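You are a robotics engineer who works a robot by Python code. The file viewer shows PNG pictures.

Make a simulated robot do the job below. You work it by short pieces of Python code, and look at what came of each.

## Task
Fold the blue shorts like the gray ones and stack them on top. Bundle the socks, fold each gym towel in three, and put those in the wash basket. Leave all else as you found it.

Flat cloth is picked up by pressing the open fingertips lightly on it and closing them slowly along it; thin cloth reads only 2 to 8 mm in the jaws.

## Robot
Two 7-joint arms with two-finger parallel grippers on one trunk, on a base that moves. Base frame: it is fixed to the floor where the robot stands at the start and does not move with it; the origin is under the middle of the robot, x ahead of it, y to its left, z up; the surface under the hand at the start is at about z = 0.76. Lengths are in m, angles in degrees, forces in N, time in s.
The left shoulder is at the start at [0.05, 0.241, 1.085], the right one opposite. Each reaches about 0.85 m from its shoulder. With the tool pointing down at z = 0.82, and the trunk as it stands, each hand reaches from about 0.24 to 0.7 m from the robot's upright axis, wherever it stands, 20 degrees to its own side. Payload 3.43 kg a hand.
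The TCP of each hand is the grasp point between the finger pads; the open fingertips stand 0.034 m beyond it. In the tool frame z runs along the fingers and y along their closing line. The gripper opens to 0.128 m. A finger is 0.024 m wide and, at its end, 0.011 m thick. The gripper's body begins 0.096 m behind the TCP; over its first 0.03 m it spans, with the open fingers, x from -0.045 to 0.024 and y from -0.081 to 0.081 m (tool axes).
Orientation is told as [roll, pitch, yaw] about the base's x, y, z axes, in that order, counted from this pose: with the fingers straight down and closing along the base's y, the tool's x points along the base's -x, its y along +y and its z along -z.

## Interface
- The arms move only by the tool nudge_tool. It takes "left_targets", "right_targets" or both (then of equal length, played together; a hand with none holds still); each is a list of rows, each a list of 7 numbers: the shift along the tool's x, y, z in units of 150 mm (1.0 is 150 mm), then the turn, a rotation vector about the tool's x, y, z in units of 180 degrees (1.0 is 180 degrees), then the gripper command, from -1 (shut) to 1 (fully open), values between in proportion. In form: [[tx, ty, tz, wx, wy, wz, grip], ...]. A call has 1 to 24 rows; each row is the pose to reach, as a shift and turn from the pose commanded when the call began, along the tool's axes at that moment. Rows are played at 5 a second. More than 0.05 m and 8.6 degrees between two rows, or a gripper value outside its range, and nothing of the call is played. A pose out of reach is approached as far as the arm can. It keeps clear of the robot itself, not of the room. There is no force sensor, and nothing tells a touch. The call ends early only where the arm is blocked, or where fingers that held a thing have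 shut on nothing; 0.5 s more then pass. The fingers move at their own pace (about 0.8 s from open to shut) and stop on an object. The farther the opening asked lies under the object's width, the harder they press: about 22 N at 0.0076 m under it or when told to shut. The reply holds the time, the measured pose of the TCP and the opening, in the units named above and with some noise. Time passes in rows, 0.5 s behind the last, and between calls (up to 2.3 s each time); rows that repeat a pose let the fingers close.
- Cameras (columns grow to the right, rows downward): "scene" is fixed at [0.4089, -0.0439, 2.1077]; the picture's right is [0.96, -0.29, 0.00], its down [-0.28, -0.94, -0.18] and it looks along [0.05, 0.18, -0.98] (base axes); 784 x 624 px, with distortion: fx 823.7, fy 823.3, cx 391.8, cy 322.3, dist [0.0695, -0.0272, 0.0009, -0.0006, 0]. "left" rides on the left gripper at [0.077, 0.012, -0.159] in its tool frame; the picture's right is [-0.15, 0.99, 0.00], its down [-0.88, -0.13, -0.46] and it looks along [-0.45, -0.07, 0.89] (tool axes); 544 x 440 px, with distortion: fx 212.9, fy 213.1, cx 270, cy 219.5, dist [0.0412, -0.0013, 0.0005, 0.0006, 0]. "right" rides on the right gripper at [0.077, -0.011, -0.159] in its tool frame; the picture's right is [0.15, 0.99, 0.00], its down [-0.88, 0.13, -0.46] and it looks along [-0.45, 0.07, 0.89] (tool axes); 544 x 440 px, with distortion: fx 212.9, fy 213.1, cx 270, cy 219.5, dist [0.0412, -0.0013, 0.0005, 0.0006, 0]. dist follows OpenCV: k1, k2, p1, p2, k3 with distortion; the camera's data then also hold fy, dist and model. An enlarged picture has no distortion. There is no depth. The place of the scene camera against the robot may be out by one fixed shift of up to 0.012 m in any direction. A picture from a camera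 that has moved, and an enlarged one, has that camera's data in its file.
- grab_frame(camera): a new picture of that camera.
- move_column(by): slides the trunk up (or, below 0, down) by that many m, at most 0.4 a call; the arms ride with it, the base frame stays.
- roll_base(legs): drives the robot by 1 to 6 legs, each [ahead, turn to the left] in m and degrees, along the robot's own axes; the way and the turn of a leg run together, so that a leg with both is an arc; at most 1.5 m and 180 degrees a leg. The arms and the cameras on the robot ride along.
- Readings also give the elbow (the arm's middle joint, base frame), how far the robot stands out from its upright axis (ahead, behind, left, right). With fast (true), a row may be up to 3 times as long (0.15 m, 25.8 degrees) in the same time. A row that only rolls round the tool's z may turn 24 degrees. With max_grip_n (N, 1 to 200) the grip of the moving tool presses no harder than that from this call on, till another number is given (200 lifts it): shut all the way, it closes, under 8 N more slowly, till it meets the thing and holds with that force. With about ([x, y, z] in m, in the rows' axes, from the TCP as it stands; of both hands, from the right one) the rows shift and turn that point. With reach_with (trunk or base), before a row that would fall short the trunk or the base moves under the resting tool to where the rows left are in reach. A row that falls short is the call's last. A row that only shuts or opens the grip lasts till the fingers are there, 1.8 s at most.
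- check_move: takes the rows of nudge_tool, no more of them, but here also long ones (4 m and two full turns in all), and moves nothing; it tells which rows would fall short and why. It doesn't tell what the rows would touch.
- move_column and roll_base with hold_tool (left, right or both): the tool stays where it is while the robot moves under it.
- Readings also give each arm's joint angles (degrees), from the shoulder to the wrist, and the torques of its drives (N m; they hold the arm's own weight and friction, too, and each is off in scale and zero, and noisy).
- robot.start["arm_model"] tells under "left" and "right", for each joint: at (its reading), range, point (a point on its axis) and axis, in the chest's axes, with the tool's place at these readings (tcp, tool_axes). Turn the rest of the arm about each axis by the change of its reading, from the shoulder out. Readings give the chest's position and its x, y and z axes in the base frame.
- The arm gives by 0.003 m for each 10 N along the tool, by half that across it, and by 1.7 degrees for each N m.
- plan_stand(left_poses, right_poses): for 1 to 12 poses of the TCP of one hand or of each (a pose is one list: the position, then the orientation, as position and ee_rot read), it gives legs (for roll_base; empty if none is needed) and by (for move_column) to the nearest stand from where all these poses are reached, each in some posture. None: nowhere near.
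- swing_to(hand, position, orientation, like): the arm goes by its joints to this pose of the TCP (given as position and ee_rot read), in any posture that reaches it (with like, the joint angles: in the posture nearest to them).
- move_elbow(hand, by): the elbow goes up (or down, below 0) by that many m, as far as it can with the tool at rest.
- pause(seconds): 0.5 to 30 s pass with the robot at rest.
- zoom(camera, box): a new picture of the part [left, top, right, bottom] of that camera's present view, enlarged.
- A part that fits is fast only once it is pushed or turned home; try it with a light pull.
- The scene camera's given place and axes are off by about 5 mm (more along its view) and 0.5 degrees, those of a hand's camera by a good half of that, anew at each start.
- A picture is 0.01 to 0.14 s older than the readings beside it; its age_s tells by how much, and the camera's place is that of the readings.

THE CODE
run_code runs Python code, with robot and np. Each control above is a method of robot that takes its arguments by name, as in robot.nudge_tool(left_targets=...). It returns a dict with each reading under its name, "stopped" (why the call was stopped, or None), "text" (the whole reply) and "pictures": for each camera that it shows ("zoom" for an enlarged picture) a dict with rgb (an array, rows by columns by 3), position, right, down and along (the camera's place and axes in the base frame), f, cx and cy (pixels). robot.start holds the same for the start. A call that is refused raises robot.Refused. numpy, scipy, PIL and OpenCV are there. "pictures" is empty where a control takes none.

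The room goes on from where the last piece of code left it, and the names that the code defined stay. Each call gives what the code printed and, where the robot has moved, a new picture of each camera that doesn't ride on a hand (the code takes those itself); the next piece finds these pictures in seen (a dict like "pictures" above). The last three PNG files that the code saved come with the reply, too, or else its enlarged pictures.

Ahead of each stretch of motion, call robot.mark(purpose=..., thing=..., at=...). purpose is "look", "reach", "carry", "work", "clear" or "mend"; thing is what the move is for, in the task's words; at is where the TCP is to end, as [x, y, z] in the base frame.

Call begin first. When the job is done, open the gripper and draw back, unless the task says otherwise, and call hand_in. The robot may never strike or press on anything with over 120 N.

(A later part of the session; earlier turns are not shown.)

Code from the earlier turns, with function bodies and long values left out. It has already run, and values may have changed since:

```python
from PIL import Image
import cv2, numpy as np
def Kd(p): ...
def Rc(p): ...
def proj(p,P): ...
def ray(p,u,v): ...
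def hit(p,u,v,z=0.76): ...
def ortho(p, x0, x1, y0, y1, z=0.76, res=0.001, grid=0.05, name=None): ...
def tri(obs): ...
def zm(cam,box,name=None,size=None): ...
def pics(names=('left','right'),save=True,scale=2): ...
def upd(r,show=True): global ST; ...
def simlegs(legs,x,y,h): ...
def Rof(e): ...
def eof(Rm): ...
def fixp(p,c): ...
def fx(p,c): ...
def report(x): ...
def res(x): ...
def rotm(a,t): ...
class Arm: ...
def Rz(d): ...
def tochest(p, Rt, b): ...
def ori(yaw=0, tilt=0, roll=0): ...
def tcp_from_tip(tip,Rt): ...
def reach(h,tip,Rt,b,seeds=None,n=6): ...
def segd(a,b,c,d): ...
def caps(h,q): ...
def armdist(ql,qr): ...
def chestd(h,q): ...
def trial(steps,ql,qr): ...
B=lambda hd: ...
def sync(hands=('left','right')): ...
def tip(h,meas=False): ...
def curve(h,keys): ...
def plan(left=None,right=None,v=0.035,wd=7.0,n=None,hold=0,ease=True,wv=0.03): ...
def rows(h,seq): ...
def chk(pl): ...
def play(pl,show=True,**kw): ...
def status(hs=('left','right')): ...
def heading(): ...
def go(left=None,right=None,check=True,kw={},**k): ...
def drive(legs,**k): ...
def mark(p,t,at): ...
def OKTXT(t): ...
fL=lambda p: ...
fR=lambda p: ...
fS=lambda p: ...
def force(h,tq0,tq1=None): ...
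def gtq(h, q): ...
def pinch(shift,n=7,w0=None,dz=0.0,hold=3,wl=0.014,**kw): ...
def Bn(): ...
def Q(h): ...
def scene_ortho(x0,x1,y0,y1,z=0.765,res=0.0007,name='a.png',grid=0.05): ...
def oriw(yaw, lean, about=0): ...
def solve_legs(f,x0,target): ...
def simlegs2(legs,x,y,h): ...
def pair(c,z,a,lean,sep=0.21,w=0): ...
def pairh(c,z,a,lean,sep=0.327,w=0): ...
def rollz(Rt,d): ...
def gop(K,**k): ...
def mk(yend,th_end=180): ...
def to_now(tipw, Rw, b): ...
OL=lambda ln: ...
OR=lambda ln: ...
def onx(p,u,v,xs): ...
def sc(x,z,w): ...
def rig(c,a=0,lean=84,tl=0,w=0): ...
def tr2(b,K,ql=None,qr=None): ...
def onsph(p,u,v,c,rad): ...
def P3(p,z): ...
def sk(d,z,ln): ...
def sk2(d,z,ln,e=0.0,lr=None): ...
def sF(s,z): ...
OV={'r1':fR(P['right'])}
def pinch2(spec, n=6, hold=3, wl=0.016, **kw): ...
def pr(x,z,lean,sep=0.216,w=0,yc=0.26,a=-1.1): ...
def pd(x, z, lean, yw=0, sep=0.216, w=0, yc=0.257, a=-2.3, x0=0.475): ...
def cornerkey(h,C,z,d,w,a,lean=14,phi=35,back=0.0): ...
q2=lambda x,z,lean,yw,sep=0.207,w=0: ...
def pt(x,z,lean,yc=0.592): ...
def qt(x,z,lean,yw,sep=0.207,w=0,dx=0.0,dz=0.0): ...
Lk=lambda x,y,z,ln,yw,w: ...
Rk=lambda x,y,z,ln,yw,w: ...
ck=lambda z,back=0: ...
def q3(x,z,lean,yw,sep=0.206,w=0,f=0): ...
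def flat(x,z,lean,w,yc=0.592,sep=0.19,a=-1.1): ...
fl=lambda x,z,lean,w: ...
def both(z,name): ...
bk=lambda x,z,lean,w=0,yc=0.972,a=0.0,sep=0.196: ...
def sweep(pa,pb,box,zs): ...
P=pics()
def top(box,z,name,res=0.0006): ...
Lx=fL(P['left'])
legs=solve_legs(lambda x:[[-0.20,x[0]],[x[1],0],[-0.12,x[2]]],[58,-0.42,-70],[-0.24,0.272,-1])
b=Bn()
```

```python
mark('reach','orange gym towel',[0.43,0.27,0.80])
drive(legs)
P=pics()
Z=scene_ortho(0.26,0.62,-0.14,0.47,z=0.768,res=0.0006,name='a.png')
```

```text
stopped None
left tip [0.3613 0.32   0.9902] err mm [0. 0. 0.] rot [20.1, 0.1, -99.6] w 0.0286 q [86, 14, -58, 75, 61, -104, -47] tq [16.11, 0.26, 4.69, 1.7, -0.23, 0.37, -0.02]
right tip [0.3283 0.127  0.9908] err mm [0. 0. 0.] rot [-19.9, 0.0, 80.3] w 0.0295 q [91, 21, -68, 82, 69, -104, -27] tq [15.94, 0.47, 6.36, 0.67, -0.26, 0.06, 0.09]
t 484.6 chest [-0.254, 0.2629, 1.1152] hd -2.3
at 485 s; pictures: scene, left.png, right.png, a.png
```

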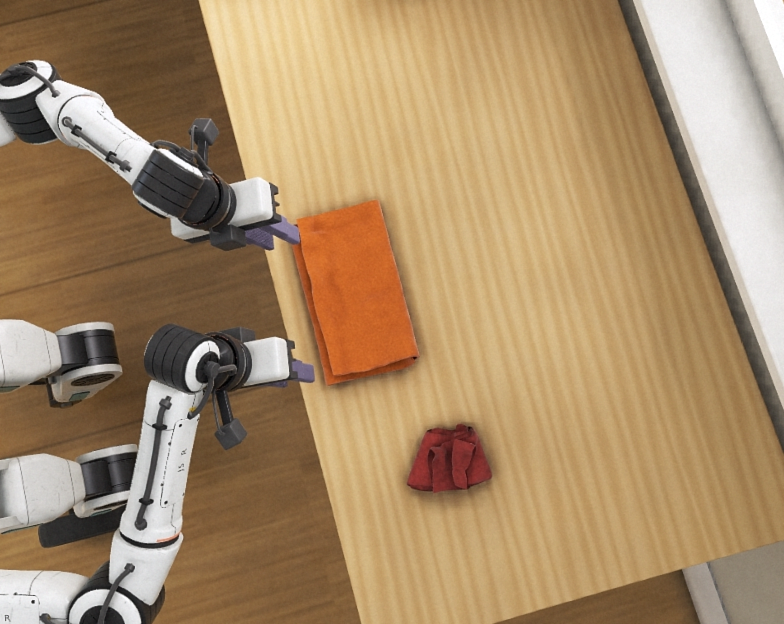

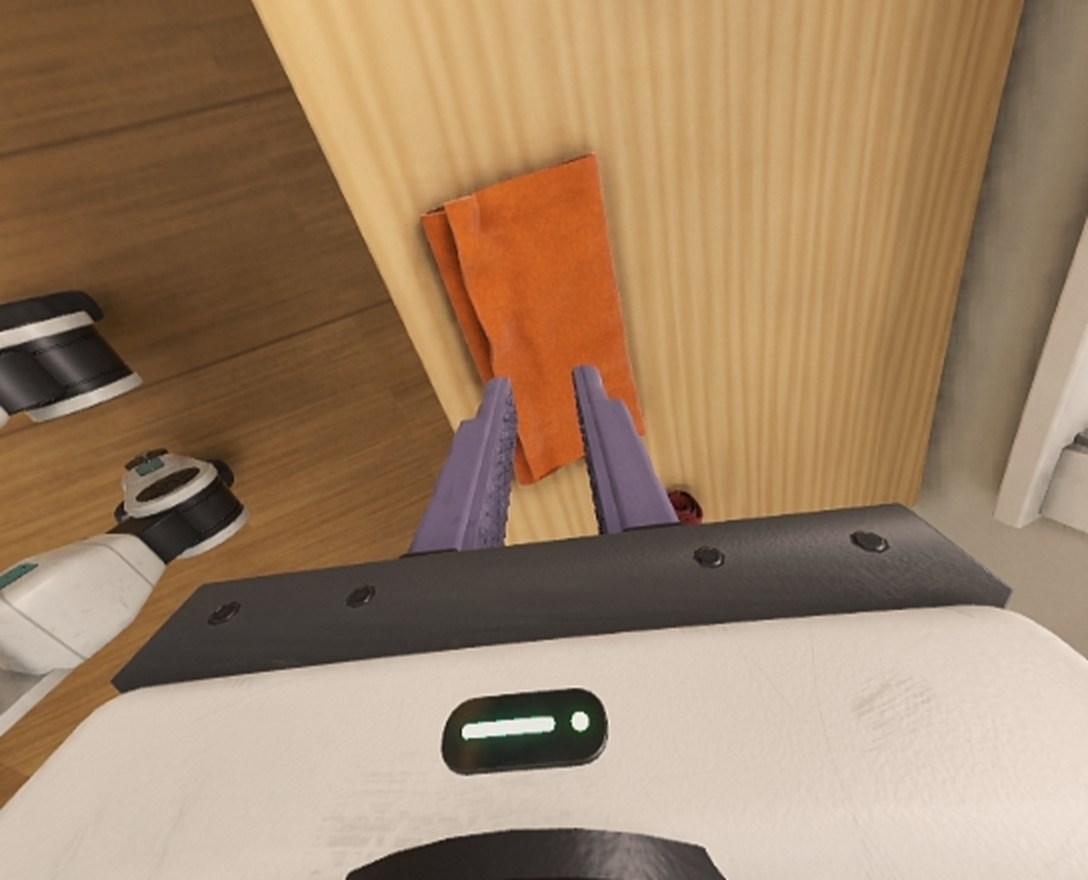

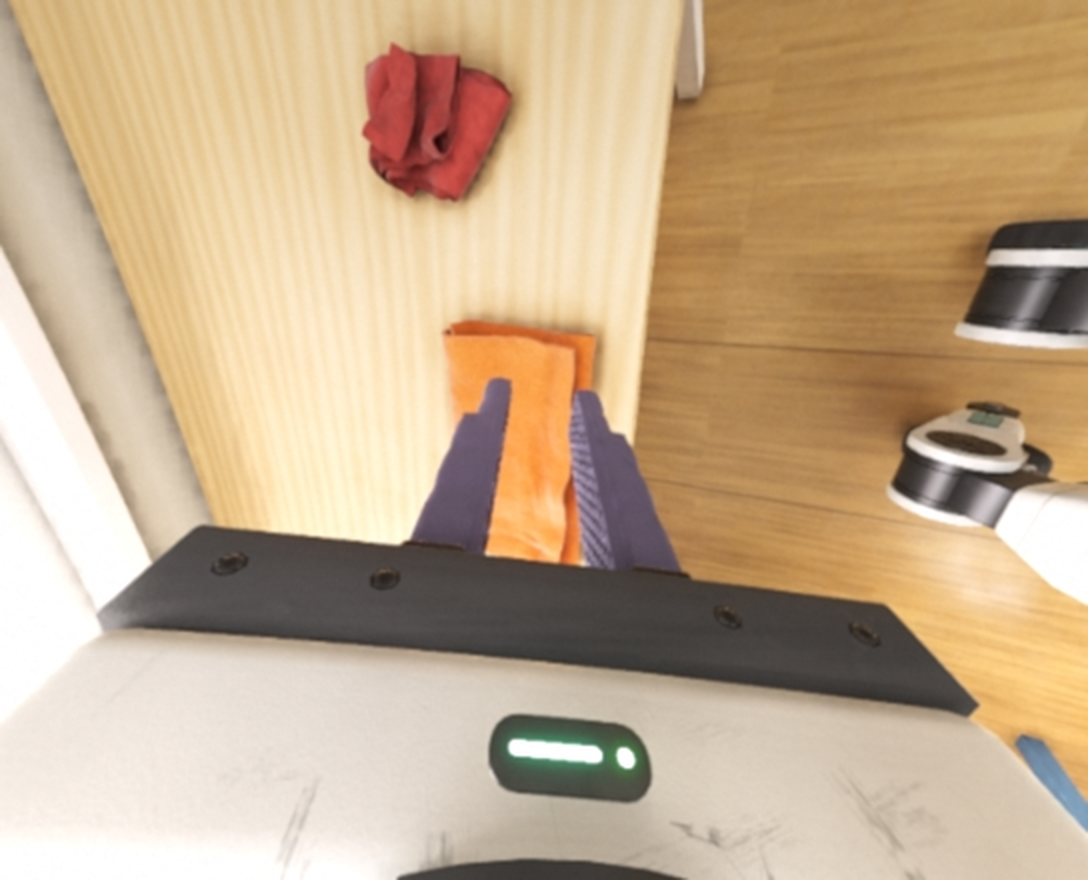

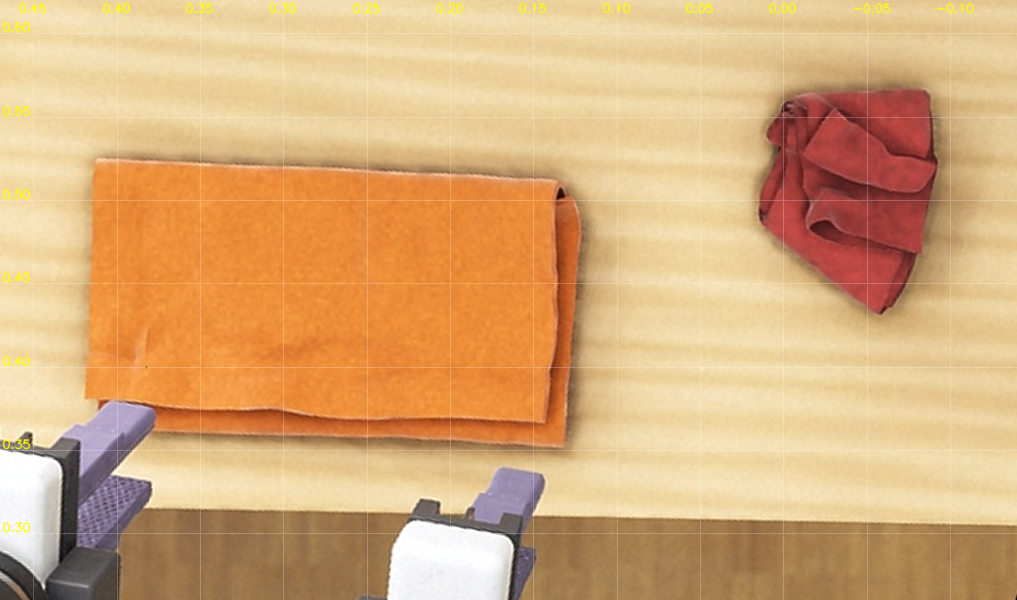

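```python
fo=lambda x,z,lean,w,a=-1.1: flat(x,z,lean,w,yc=0.272,sep=0.196,a=a)
gop([fo(0.43,0.84,28,0.03,-2.3),fo(0.445,0.797,30,0.03,-2.3),fo(0.445,0.780,30,0.03,-2.3)],v=0.035)
e=[tip(h,True)[2]-tip(h)[2] for h in ('left','right')]; print(e)
if min(e)>0.0008 and max(e)<0.006:
    mark('work','orange gym towel',[0.343,0.272,0.81])
    gop([fo(0.36,0.780,30,0.03)],v=0.014)
P=pics()
Z=scene_ortho(0.24,0.58,0.08,0.47,z=0.768,res=0.0006,name='a.png')
```

```text
left tip [0.4495 0.37   0.7817] err mm [0.6 0.  1.7] rot [30.3, -0.2, -92.1] w 0.0283 q [66, 18, -65, 66, 42, -72, -46] tq [14.71, 0.54, 3.69, 2.53, -0.1, 0.38, -0.02]
right tip [0.4414 0.1736 0.782 ] err mm [ 0.4 -0.5  2. ] rot [-30.3, 0.1, 87.7] w 0.0291 q [74, 9, -80, 58, 49, -68, -37] tq [14.53, -0.59, 4.72, 2.05, -0.04, 0.09, 0.17]
t 486.8 chest [-0.2547, 0.2629, 1.1148] hd -2.4
[np.float64(0.0017447301228090684), np.float64(0.0020445959902636313)]
left tip [0.3631 0.3691 0.7823] err mm [ 1.3 -0.8  2.3] rot [30.3, -0.2, -91.2] w 0.0304 q [60, 28, -67, 92, 38, -82, -32] tq [12.06, 0.26, 3.72, 1.91, 0.23, -0.03, -0.03]
right tip [0.3596 0.1745 0.7819] err mm [1.5 0.5 1.9] rot [-30.6, 0.1, 88.9] w 0.0288 q [70, 20, -81, 86, 44, -77, -24] tq [12.63, 0.26, 5.91, 2.66, 0.29, -0.08, -0.03]
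t 488.8 chest [-0.2544, 0.263, 1.1145] hd -2.4
at 489 s; pictures: scene, left.png, right.png, a.png
```

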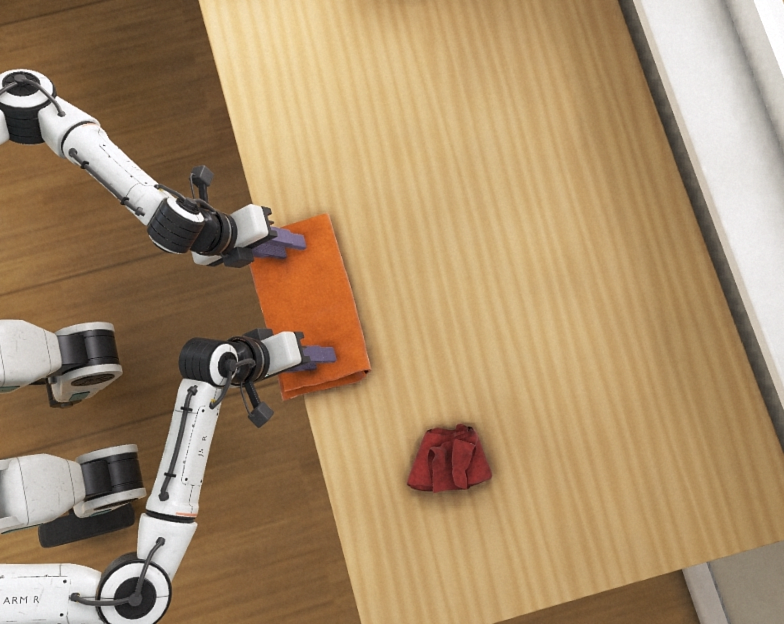

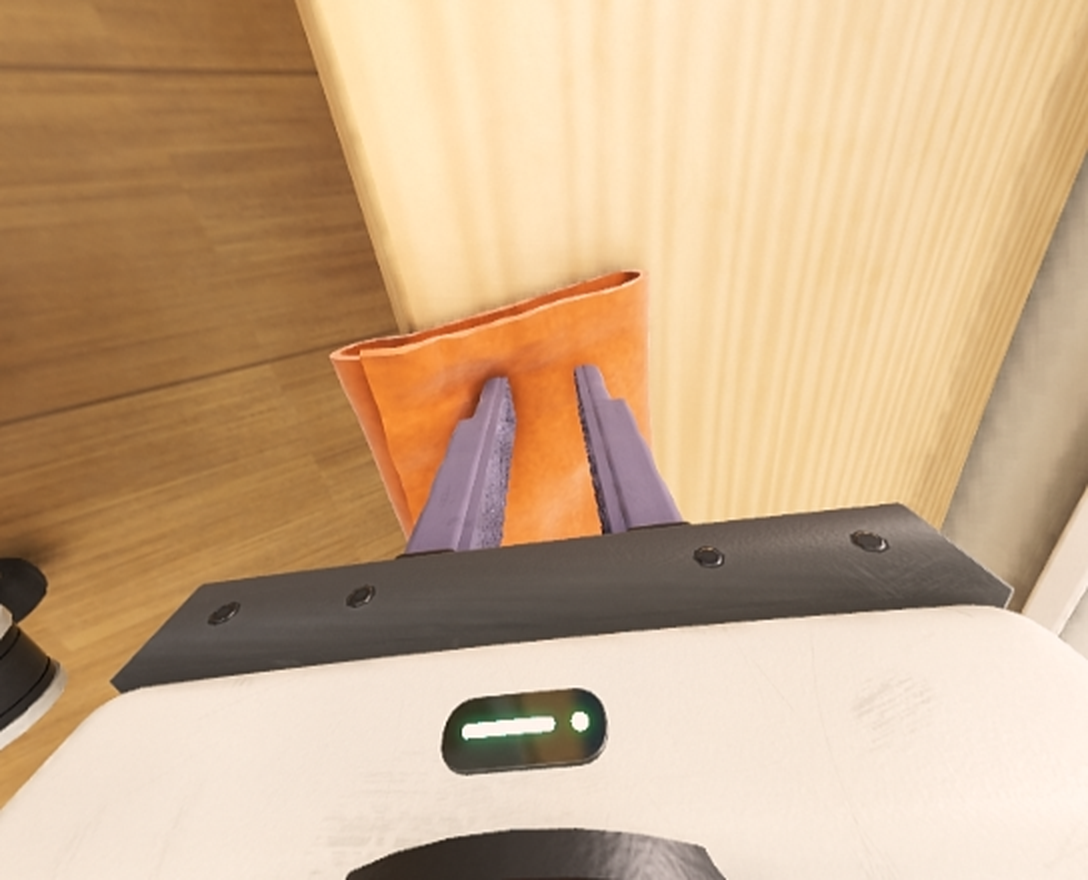

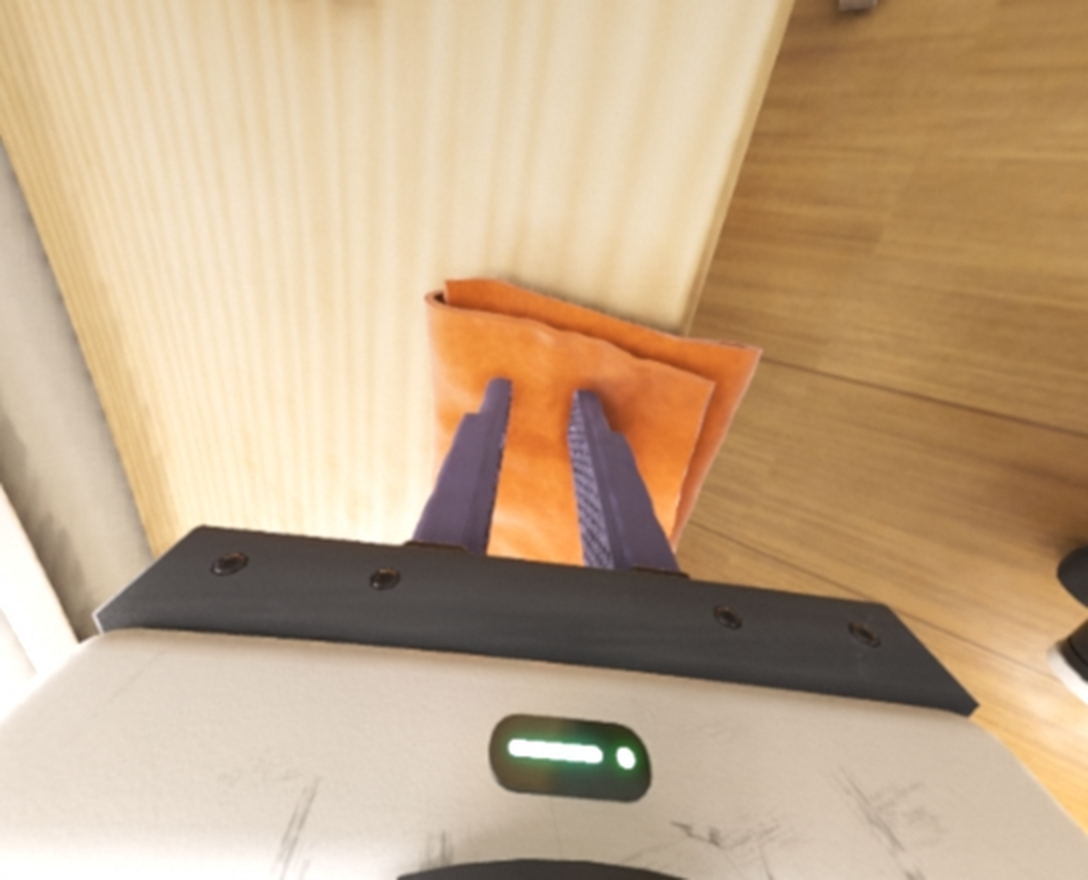

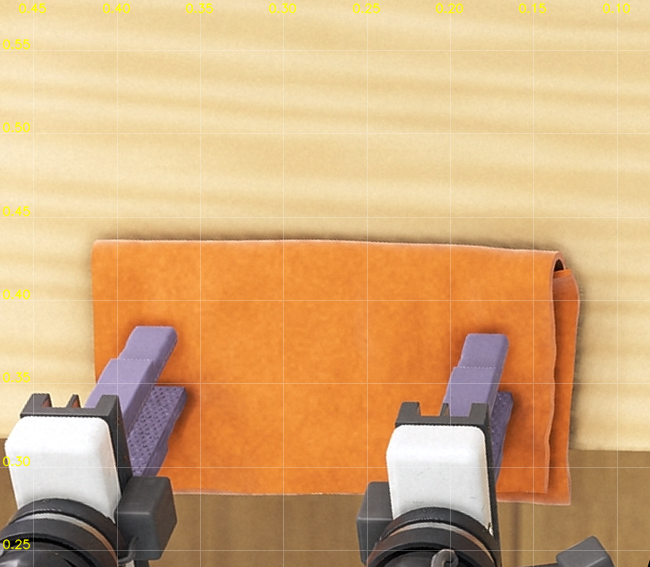

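```python
mark('reach','orange gym towel',[0.273,0.272,0.77])
gop([fo(0.356,0.80,34,0.03),fo(0.30,0.814,52,0.04),fo(0.25,0.79,70,0.055),fo(0.246,0.758,82,0.064)],v=0.03)
P=pics()
Z=scene_ortho(0.22,0.50,0.08,0.47,z=0.762,res=0.0005,name='a.png',grid=0.025)
```

```text
left tip [0.2478 0.3696 0.7578] err mm [-0.1 -0.3 -0.2] rot [82.1, -0.2, -91.1] w 0.065 q [32, 35, -94, 109, -52, -84, 15] tq [7.7, 1.17, 3.33, 4.76, -0.97, -0.25, -0.11]
right tip [0.2439 0.1738 0.758 ] err mm [-0.2 -0.2 -0. ] rot [-82.2, 0.0, 88.8] w 0.0646 q [49, 23, -113, 104, -40, -95, 22] tq [9.69, -0.45, 5.63, 4.45, -0.83, -0.42, 0.01]
t 491.6 chest [-0.254, 0.263, 1.1158] hd -2.4
at 492 s; pictures: scene, left.png, right.png, a.png
```

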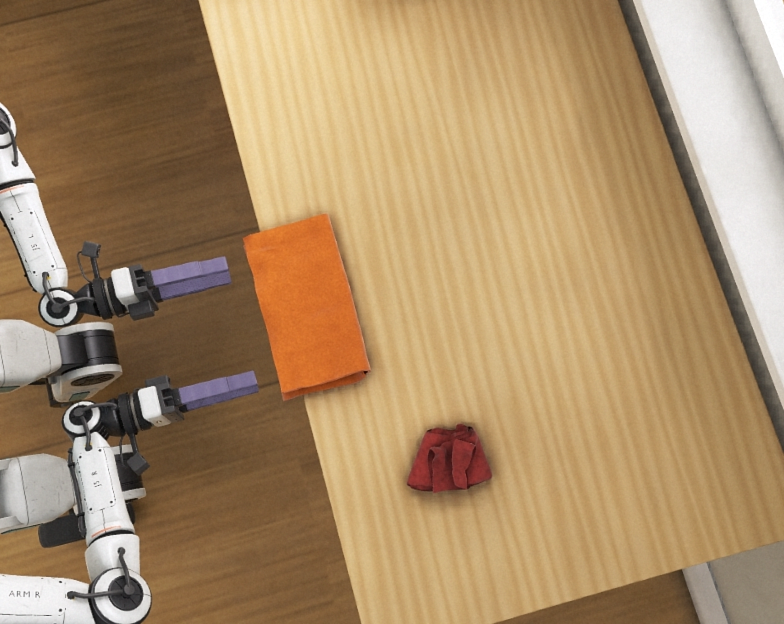

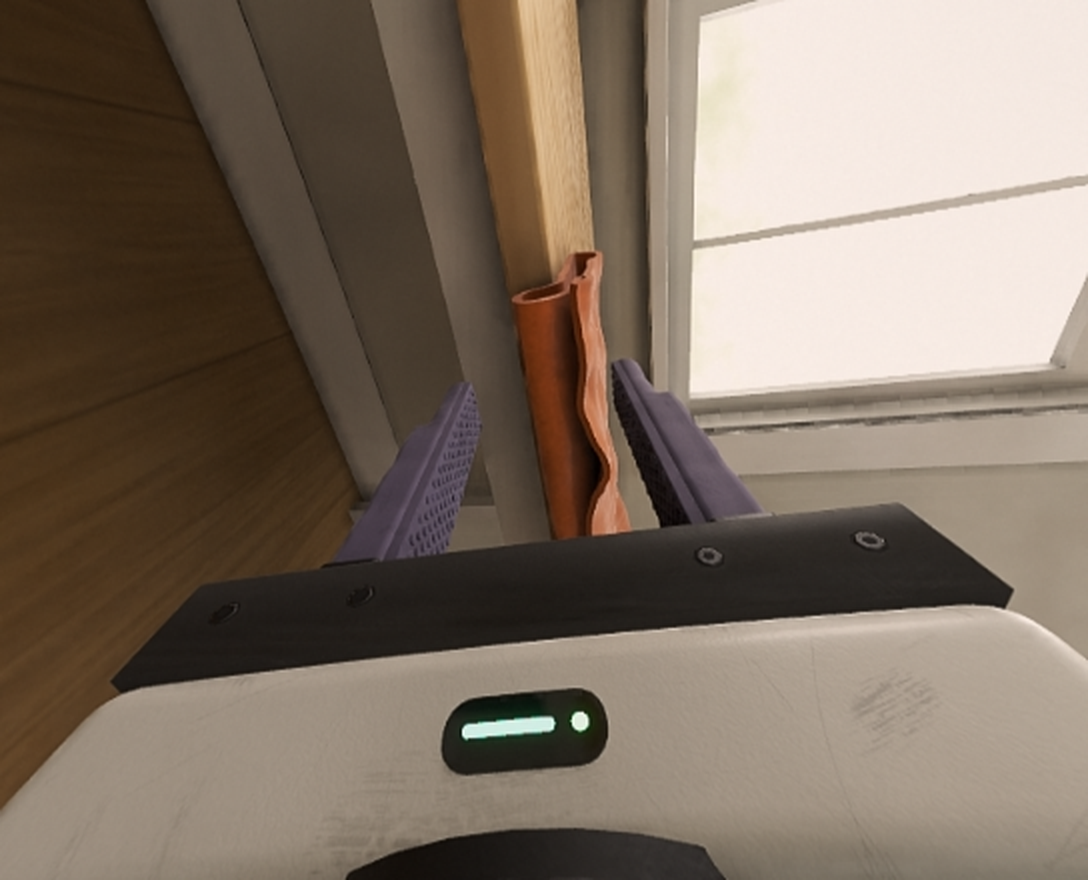

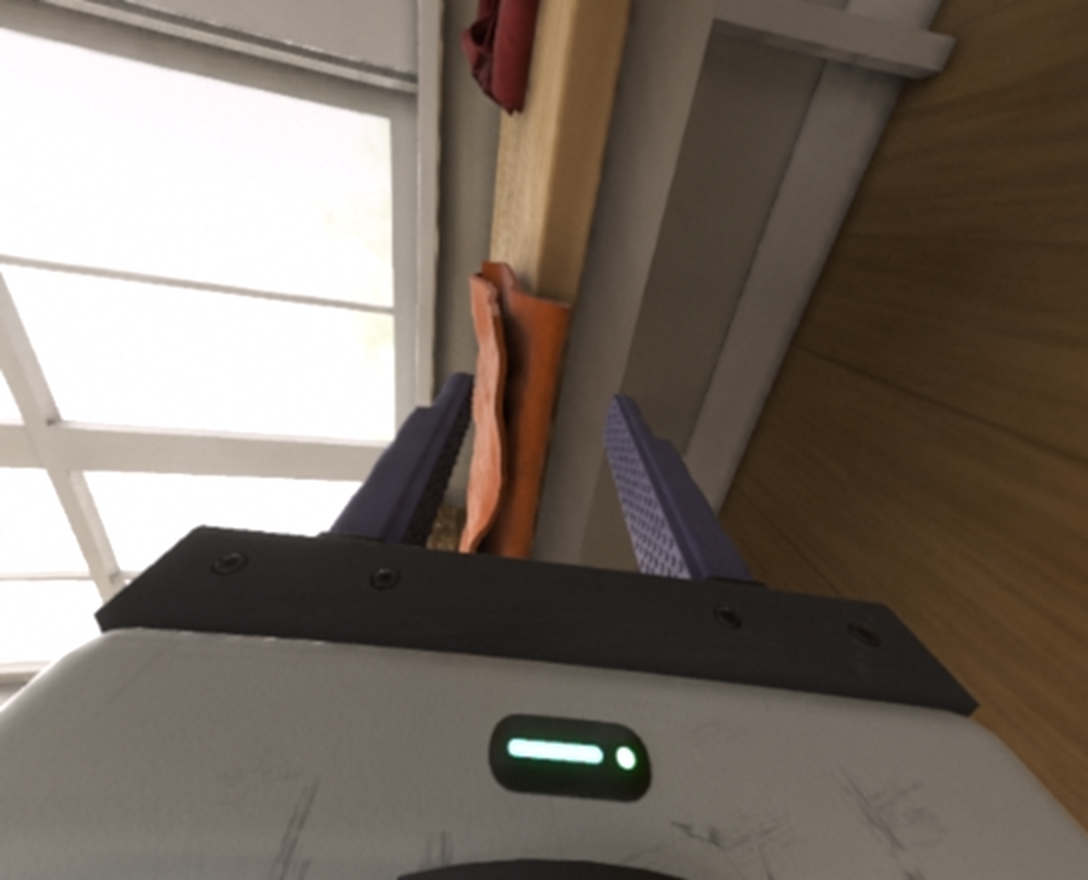

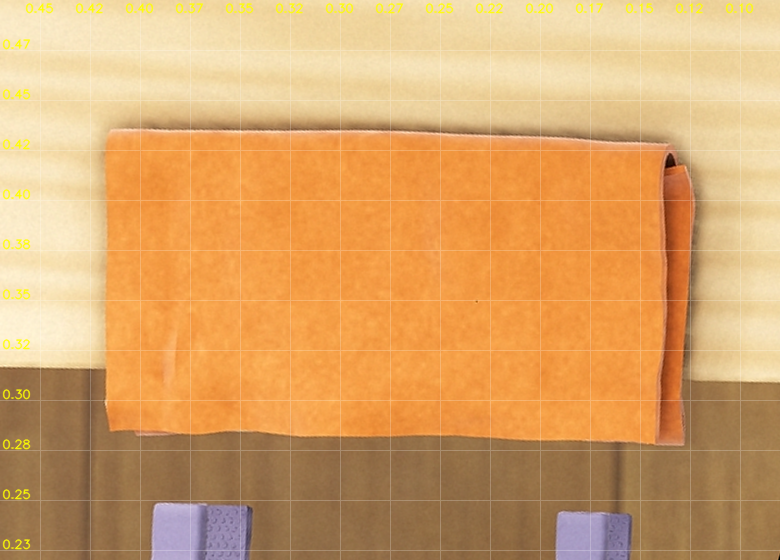

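```python
import inspect
status()
P=pics(['left','right'])
```

```text
left tip [0.2478 0.3696 0.7578] err mm [-0.1 -0.3 -0.2] rot [82.1, -0.2, -91.1] w 0.065 q [32, 35, -94, 109, -52, -84, 15] tq [7.7, 1.17, 3.33, 4.76, -0.97, -0.25, -0.11]
right tip [0.2439 0.1738 0.758 ] err mm [-0.2 -0.2 -0. ] rot [-82.2, 0.0, 88.8] w 0.0646 q [49, 23, -113, 104, -40, -95, 22] tq [9.69, -0.45, 5.63, 4.45, -0.83, -0.42, 0.01]
t 491.6 chest [-0.254, 0.263, 1.1158] hd -2.4
at 492 s; pictures: left.png, right.png
```

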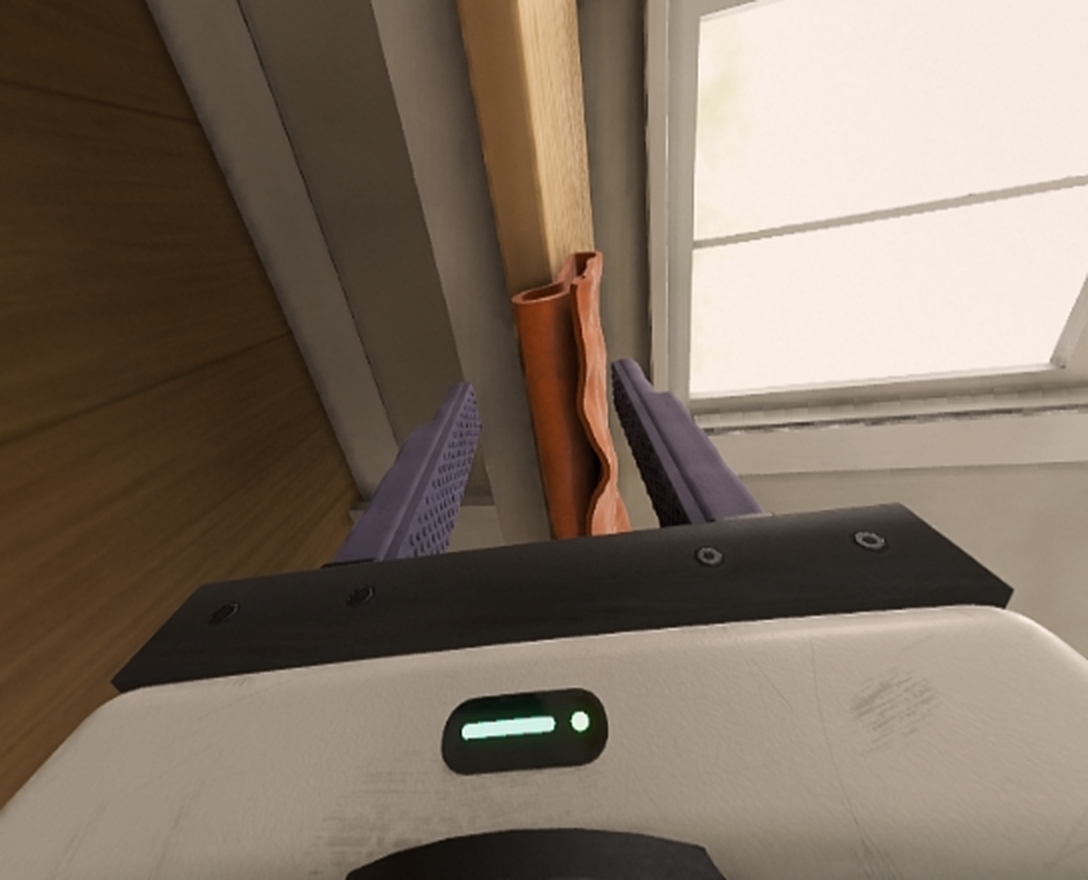

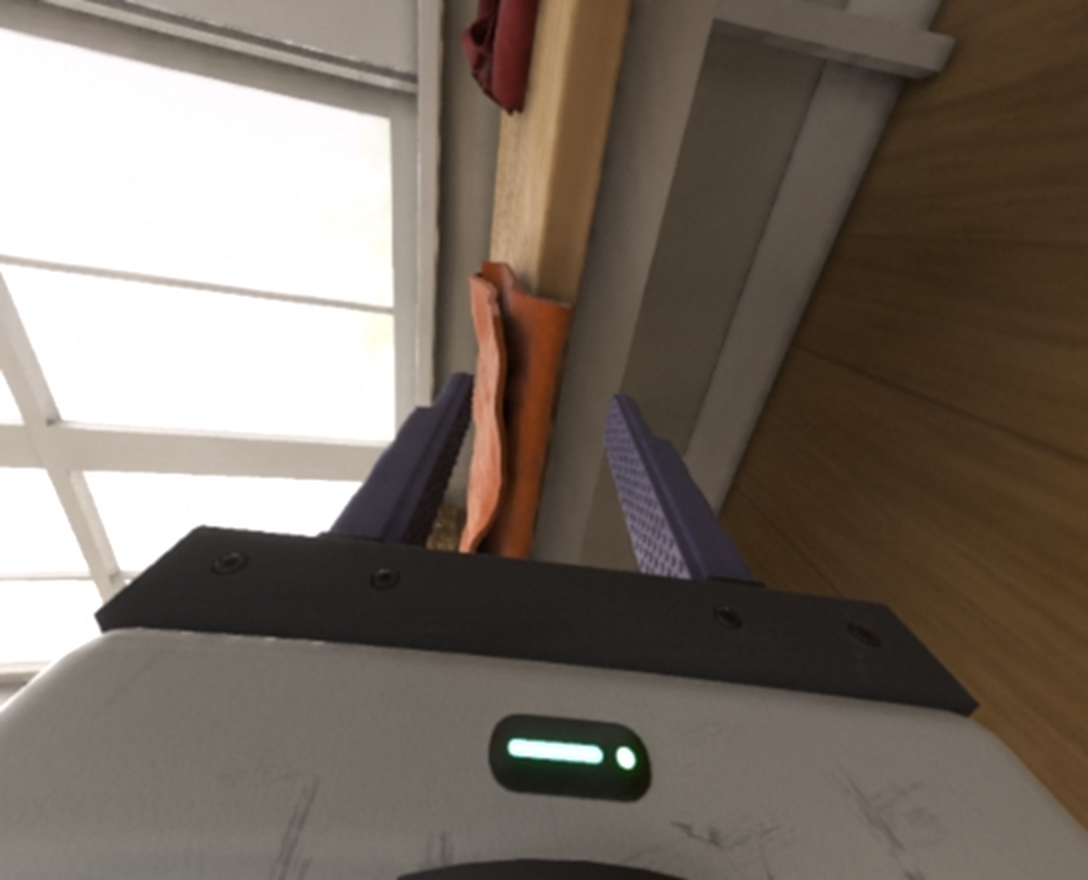

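```python
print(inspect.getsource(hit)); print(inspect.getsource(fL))
def ray(C,u,v):
    a=hit(C,u,v,0.5); b=hit(C,u,v,0.7); return np.array(a),np.array(b)
def hitx(C,u,v,x):
    a,b=ray(C,u,v); t=(x-a[0])/(b[0]-a[0]); return a+t*(b-a)
CL=fL(P['left']);CR=fR(P['right'])
for u,v in [(575,282),(578,340),(584,400),(605,465),(590,520),(515,298),(535,420),(552,535)]:
    print('L',u,v,np.round(hitx(CL,u/2,v/2,0.284 if u>570 else 0.295),3))
for u,v in [(495,285),(505,350),(505,440),(495,510),(470,550),(570,308),(550,440),(530,555)]:
    print('R',u,v,np.round(hitx(CR,u/2,v/2,0.279 if u<520 else 0.29),3))
```

```text
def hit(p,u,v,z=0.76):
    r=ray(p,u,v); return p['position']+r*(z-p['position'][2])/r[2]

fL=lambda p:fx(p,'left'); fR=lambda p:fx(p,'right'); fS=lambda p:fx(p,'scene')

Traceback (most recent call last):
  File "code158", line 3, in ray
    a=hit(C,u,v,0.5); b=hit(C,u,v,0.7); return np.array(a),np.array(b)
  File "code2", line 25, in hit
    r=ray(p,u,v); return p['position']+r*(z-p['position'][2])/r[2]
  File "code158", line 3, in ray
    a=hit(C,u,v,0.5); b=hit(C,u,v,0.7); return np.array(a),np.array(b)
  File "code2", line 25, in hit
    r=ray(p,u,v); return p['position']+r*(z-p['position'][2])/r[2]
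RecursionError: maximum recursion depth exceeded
at 492 s; pictures: none, as the robot has not moved
```

```python
def ray(p,u,v):
    K,d=Kd(p)
    n=cv2.undistortPointsIter(np.array([[[u,v]]],float),K,d,None,None,(3,50,1e-9))[0,0]
    r=np.array([n[0],n[1],1.])@Rc(p); return r/np.linalg.norm(r)
def hitx(C,u,v,x):
    r=ray(C,u,v); return C['position']+r*(x-C['position'][0])/r[0]
CL=fL(P['left']);CR=fR(P['right'])
print(CL['position'],CR['position'])
for u,v in [(575,282),(578,340),(584,400),(605,465),(590,520),(515,298),(535,420),(552,535)]:
    print('L',u,v,np.round(hitx(CL,u/2,v/2,0.284 if u>570 else 0.295),3))
for u,v in [(495,285),(505,350),(505,440),(495,510),(470,550),(570,308),(550,440),(530,555)]:
    print('R',u,v,np.round(hitx(CR,u/2,v/2,0.279 if u<520 else 0.29),3))
```

```text
[0.06106237 0.44832774 0.79444204] [0.05438914 0.10012972 0.79614396]
L 575 282 [0.284 0.412 0.776]
L 578 340 [0.284 0.383 0.775]
L 584 400 [0.284 0.348 0.774]
L 605 465 [0.284 0.304 0.783]
L 590 520 [0.284 0.261 0.77 ]
L 515 298 [0.295 0.406 0.742]
L 535 420 [0.295 0.333 0.742]
L 552 535 [0.295 0.238 0.739]
R 495 285 [0.279 0.126 0.784]
R 505 350 [0.279 0.158 0.776]
R 505 440 [0.279 0.211 0.77 ]
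R 495 510 [0.279 0.261 0.771]
R 470 550 [0.279 0.294 0.784]
R 570 308 [0.29  0.134 0.742]
R 550 440 [0.29  0.214 0.74 ]
R 530 555 [0.29  0.307 0.741]
at 492 s; pictures: none, as the robot has not moved
```

```python
mark('reach','orange gym towel',[0.274,0.272,0.765])
gop([fo(0.292,0.761,83,0.064),fo(0.3065,0.761,83,0.060)],v=0.02)
P=pics(['left','right'])
```

```text
left tip [0.3089 0.3701 0.7615] err mm [0.6 0.1 0.5] rot [83.0, -0.2, -90.9] w 0.0598 q [37, 33, -90, 101, -48, -76, 16] tq [9.07, 1.42, 3.7, 4.12, -1.02, -0.28, -0.01]
right tip [0.3047 0.1736 0.7603] err mm [ 0.1 -0.4 -0.7] rot [-82.7, 0.2, 88.7] w 0.0616 q [53, 22, -110, 96, -36, -86, 24] tq [10.66, -1.34, 5.29, 3.52, -1.01, -0.57, 0.08]
t 493.8 chest [-0.254, 0.263, 1.1151] hd -2.4
at 494 s; pictures: scene, left.png, right.png
```

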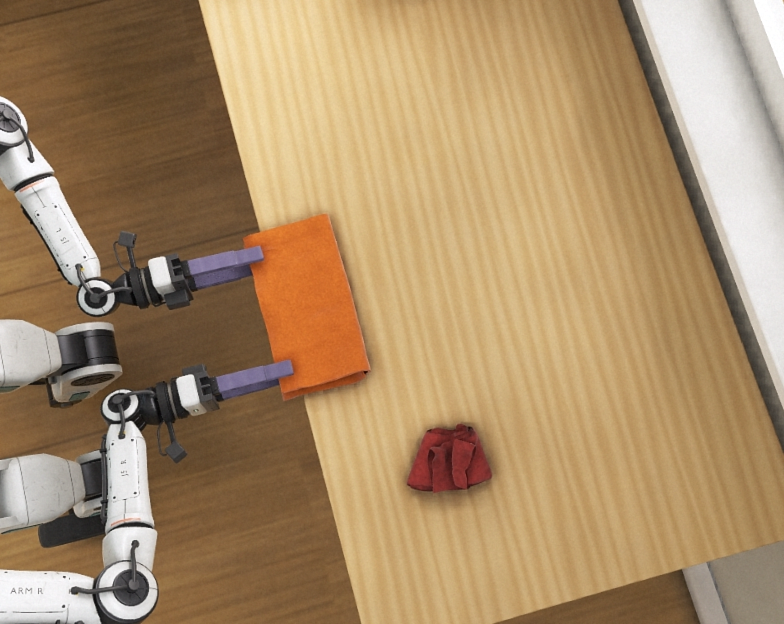

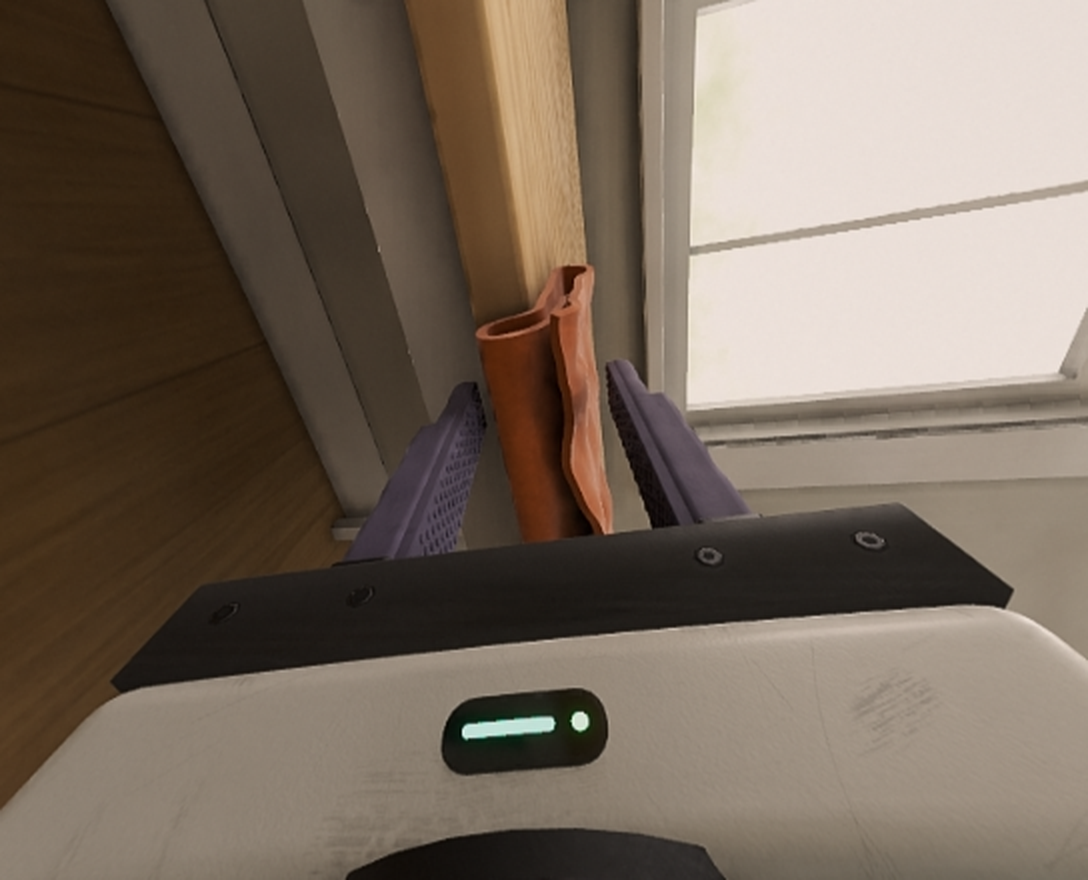

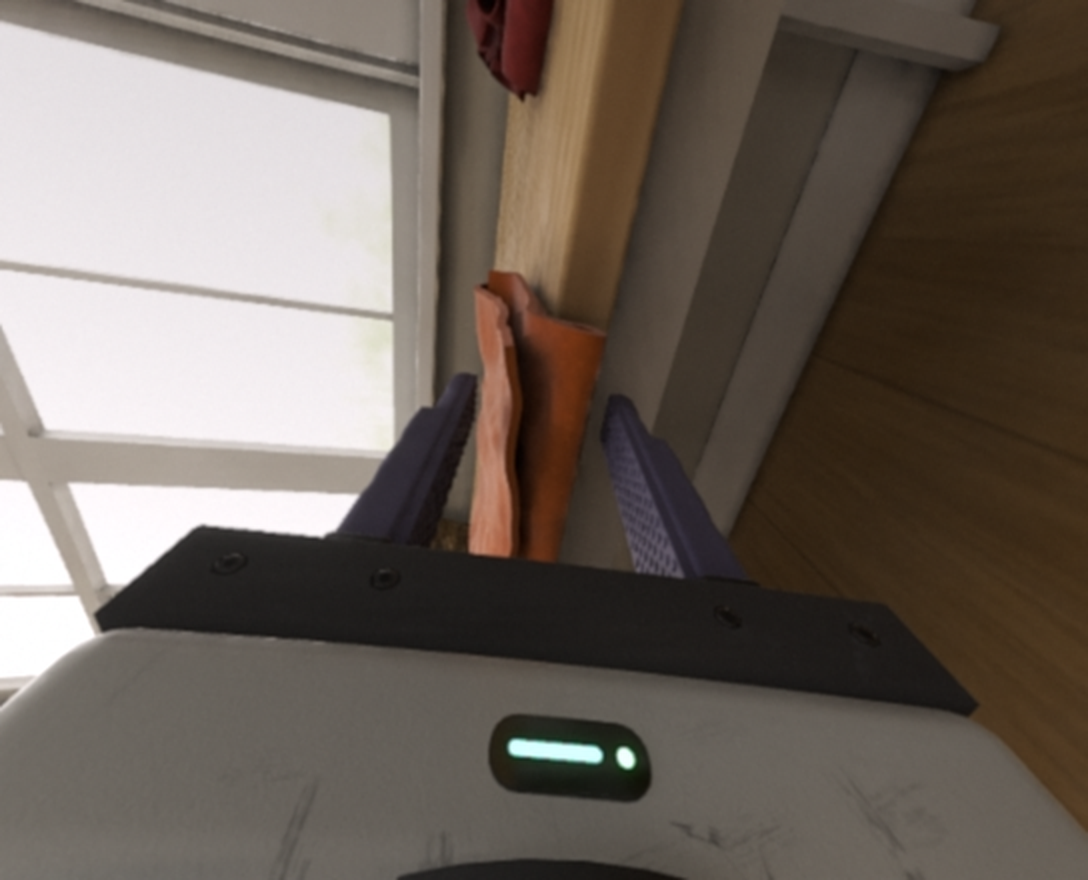

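```python
gop([fo(0.3075,0.766,83,0.03),fo(0.308,0.768,83,0.014)],n=4,ease=False)
gop([fo(0.308,0.768,83,0)],n=1,hold=2,ease=False)
P=pics(['left','right'])
```

```text
left tip [0.3099 0.37   0.7681] err mm [0.1 0.  0.1] rot [83.0, 0.1, -91.0] w 0.0154 q [38, 34, -91, 103, -47, -77, 16] tq [8.98, 0.66, 3.74, 3.68, -1.13, -0.36, 0.05]
right tip [0.3058 0.1737 0.7671] err mm [-0.4 -0.3 -0.9] rot [-83.2, 0.3, 88.7] w 0.0158 q [53, 22, -109, 97, -36, -87, 23] tq [11.44, 0.07, 5.37, 3.46, -0.98, -0.53, 0.03]
t 495.2 chest [-0.254, 0.263, 1.1147] hd -2.4
left tip [0.3097 0.3699 0.7682] err mm [-0.1 -0.1  0.2] rot [83.1, 0.1, -91.0] w 0.0085 q [38, 34, -91, 103, -47, -77, 16] tq [9.09, 1.32, 3.77, 4.18, -0.96, -0.29, -0.02]
right tip [0.3058 0.1737 0.7672] err mm [-0.3 -0.3 -0.8] rot [-83.0, 0.2, 88.7] w 0.0106 q [53, 22, -109, 97, -36, -86, 23] tq [10.63, -0.67, 5.41, 3.61, -0.83, -0.57, 0.09]
t 496.8 chest [-0.2541, 0.263, 1.1147] hd -2.4
at 497 s; pictures: scene, left.png, right.png
```

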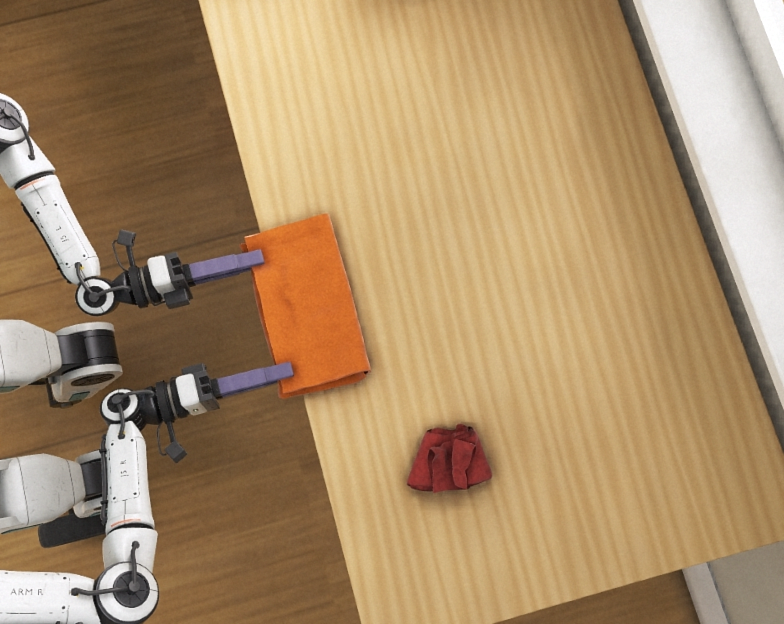

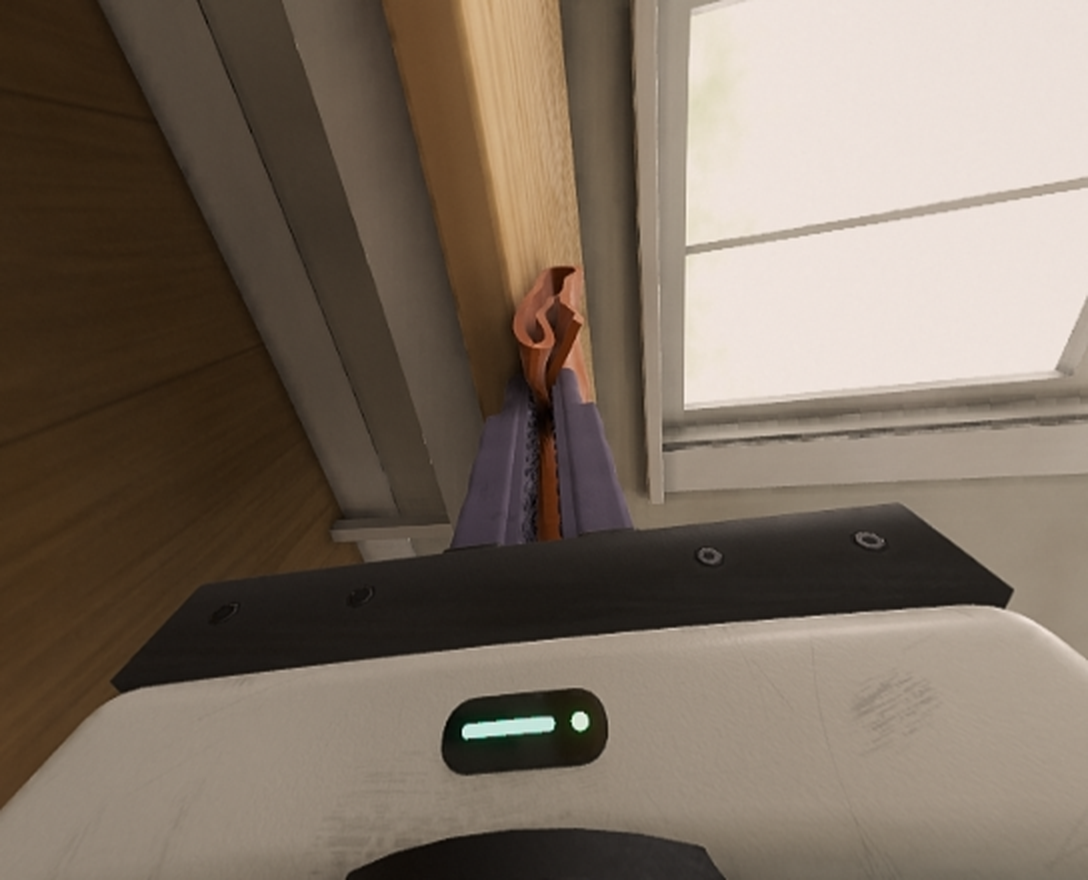

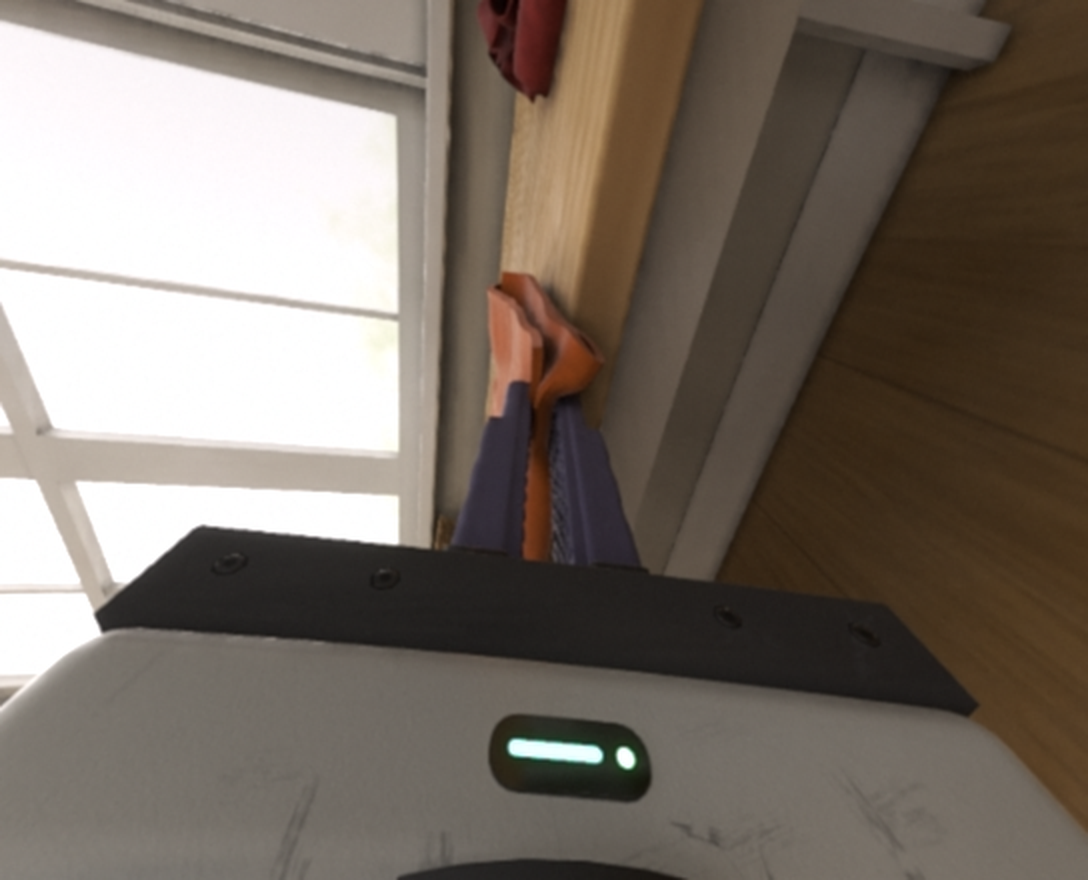

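```python
mark('carry','orange gym towel',[0.765,0.972,0.83])
gop([fo(0.313,0.80,80,0),fo(0.363,0.88,62,0),fo(0.353,0.98,50,0),fo(0.31,1.09,45,0)],v=0.028)
P=pics(['left','right'])
legs=solve_legs(lambda x:[[0.10,x[0]],[x[1],0],[0.10,x[2]]],[65,0.55,-50],np.array([0.113,0.855,12]))
b=Bn(); print(legs,simlegs2(legs,b[0],b[1],b[2]))
```

```text
left tip [0.3117 0.37   1.0903] err mm [-0.2 -0.   0.3] rot [45.1, 0.0, -91.3] w 0.0084 q [92, 31, -60, 111, 57, -106, -24] tq [13.02, -0.12, 5.0, -0.58, -0.76, 0.33, -0.03]
right tip [0.3077 0.174  1.0895] err mm [-0.4 -0.  -0.5] rot [-45.2, 0.0, 89.0] w 0.0106 q [98, 23, -68, 106, 58, -102, -19] tq [12.91, 1.25, 6.44, -0.34, -0.79, 0.25, 0.08]
t 500.1 chest [-0.2539, 0.2628, 1.1166] hd -2.4
[[0.1, 68.62], [0.5264, 0.0], [0.1, -54.22]] [ 0.11299354  0.85501819 12.        ]
at 501 s; pictures: scene, left.png, right.png
```

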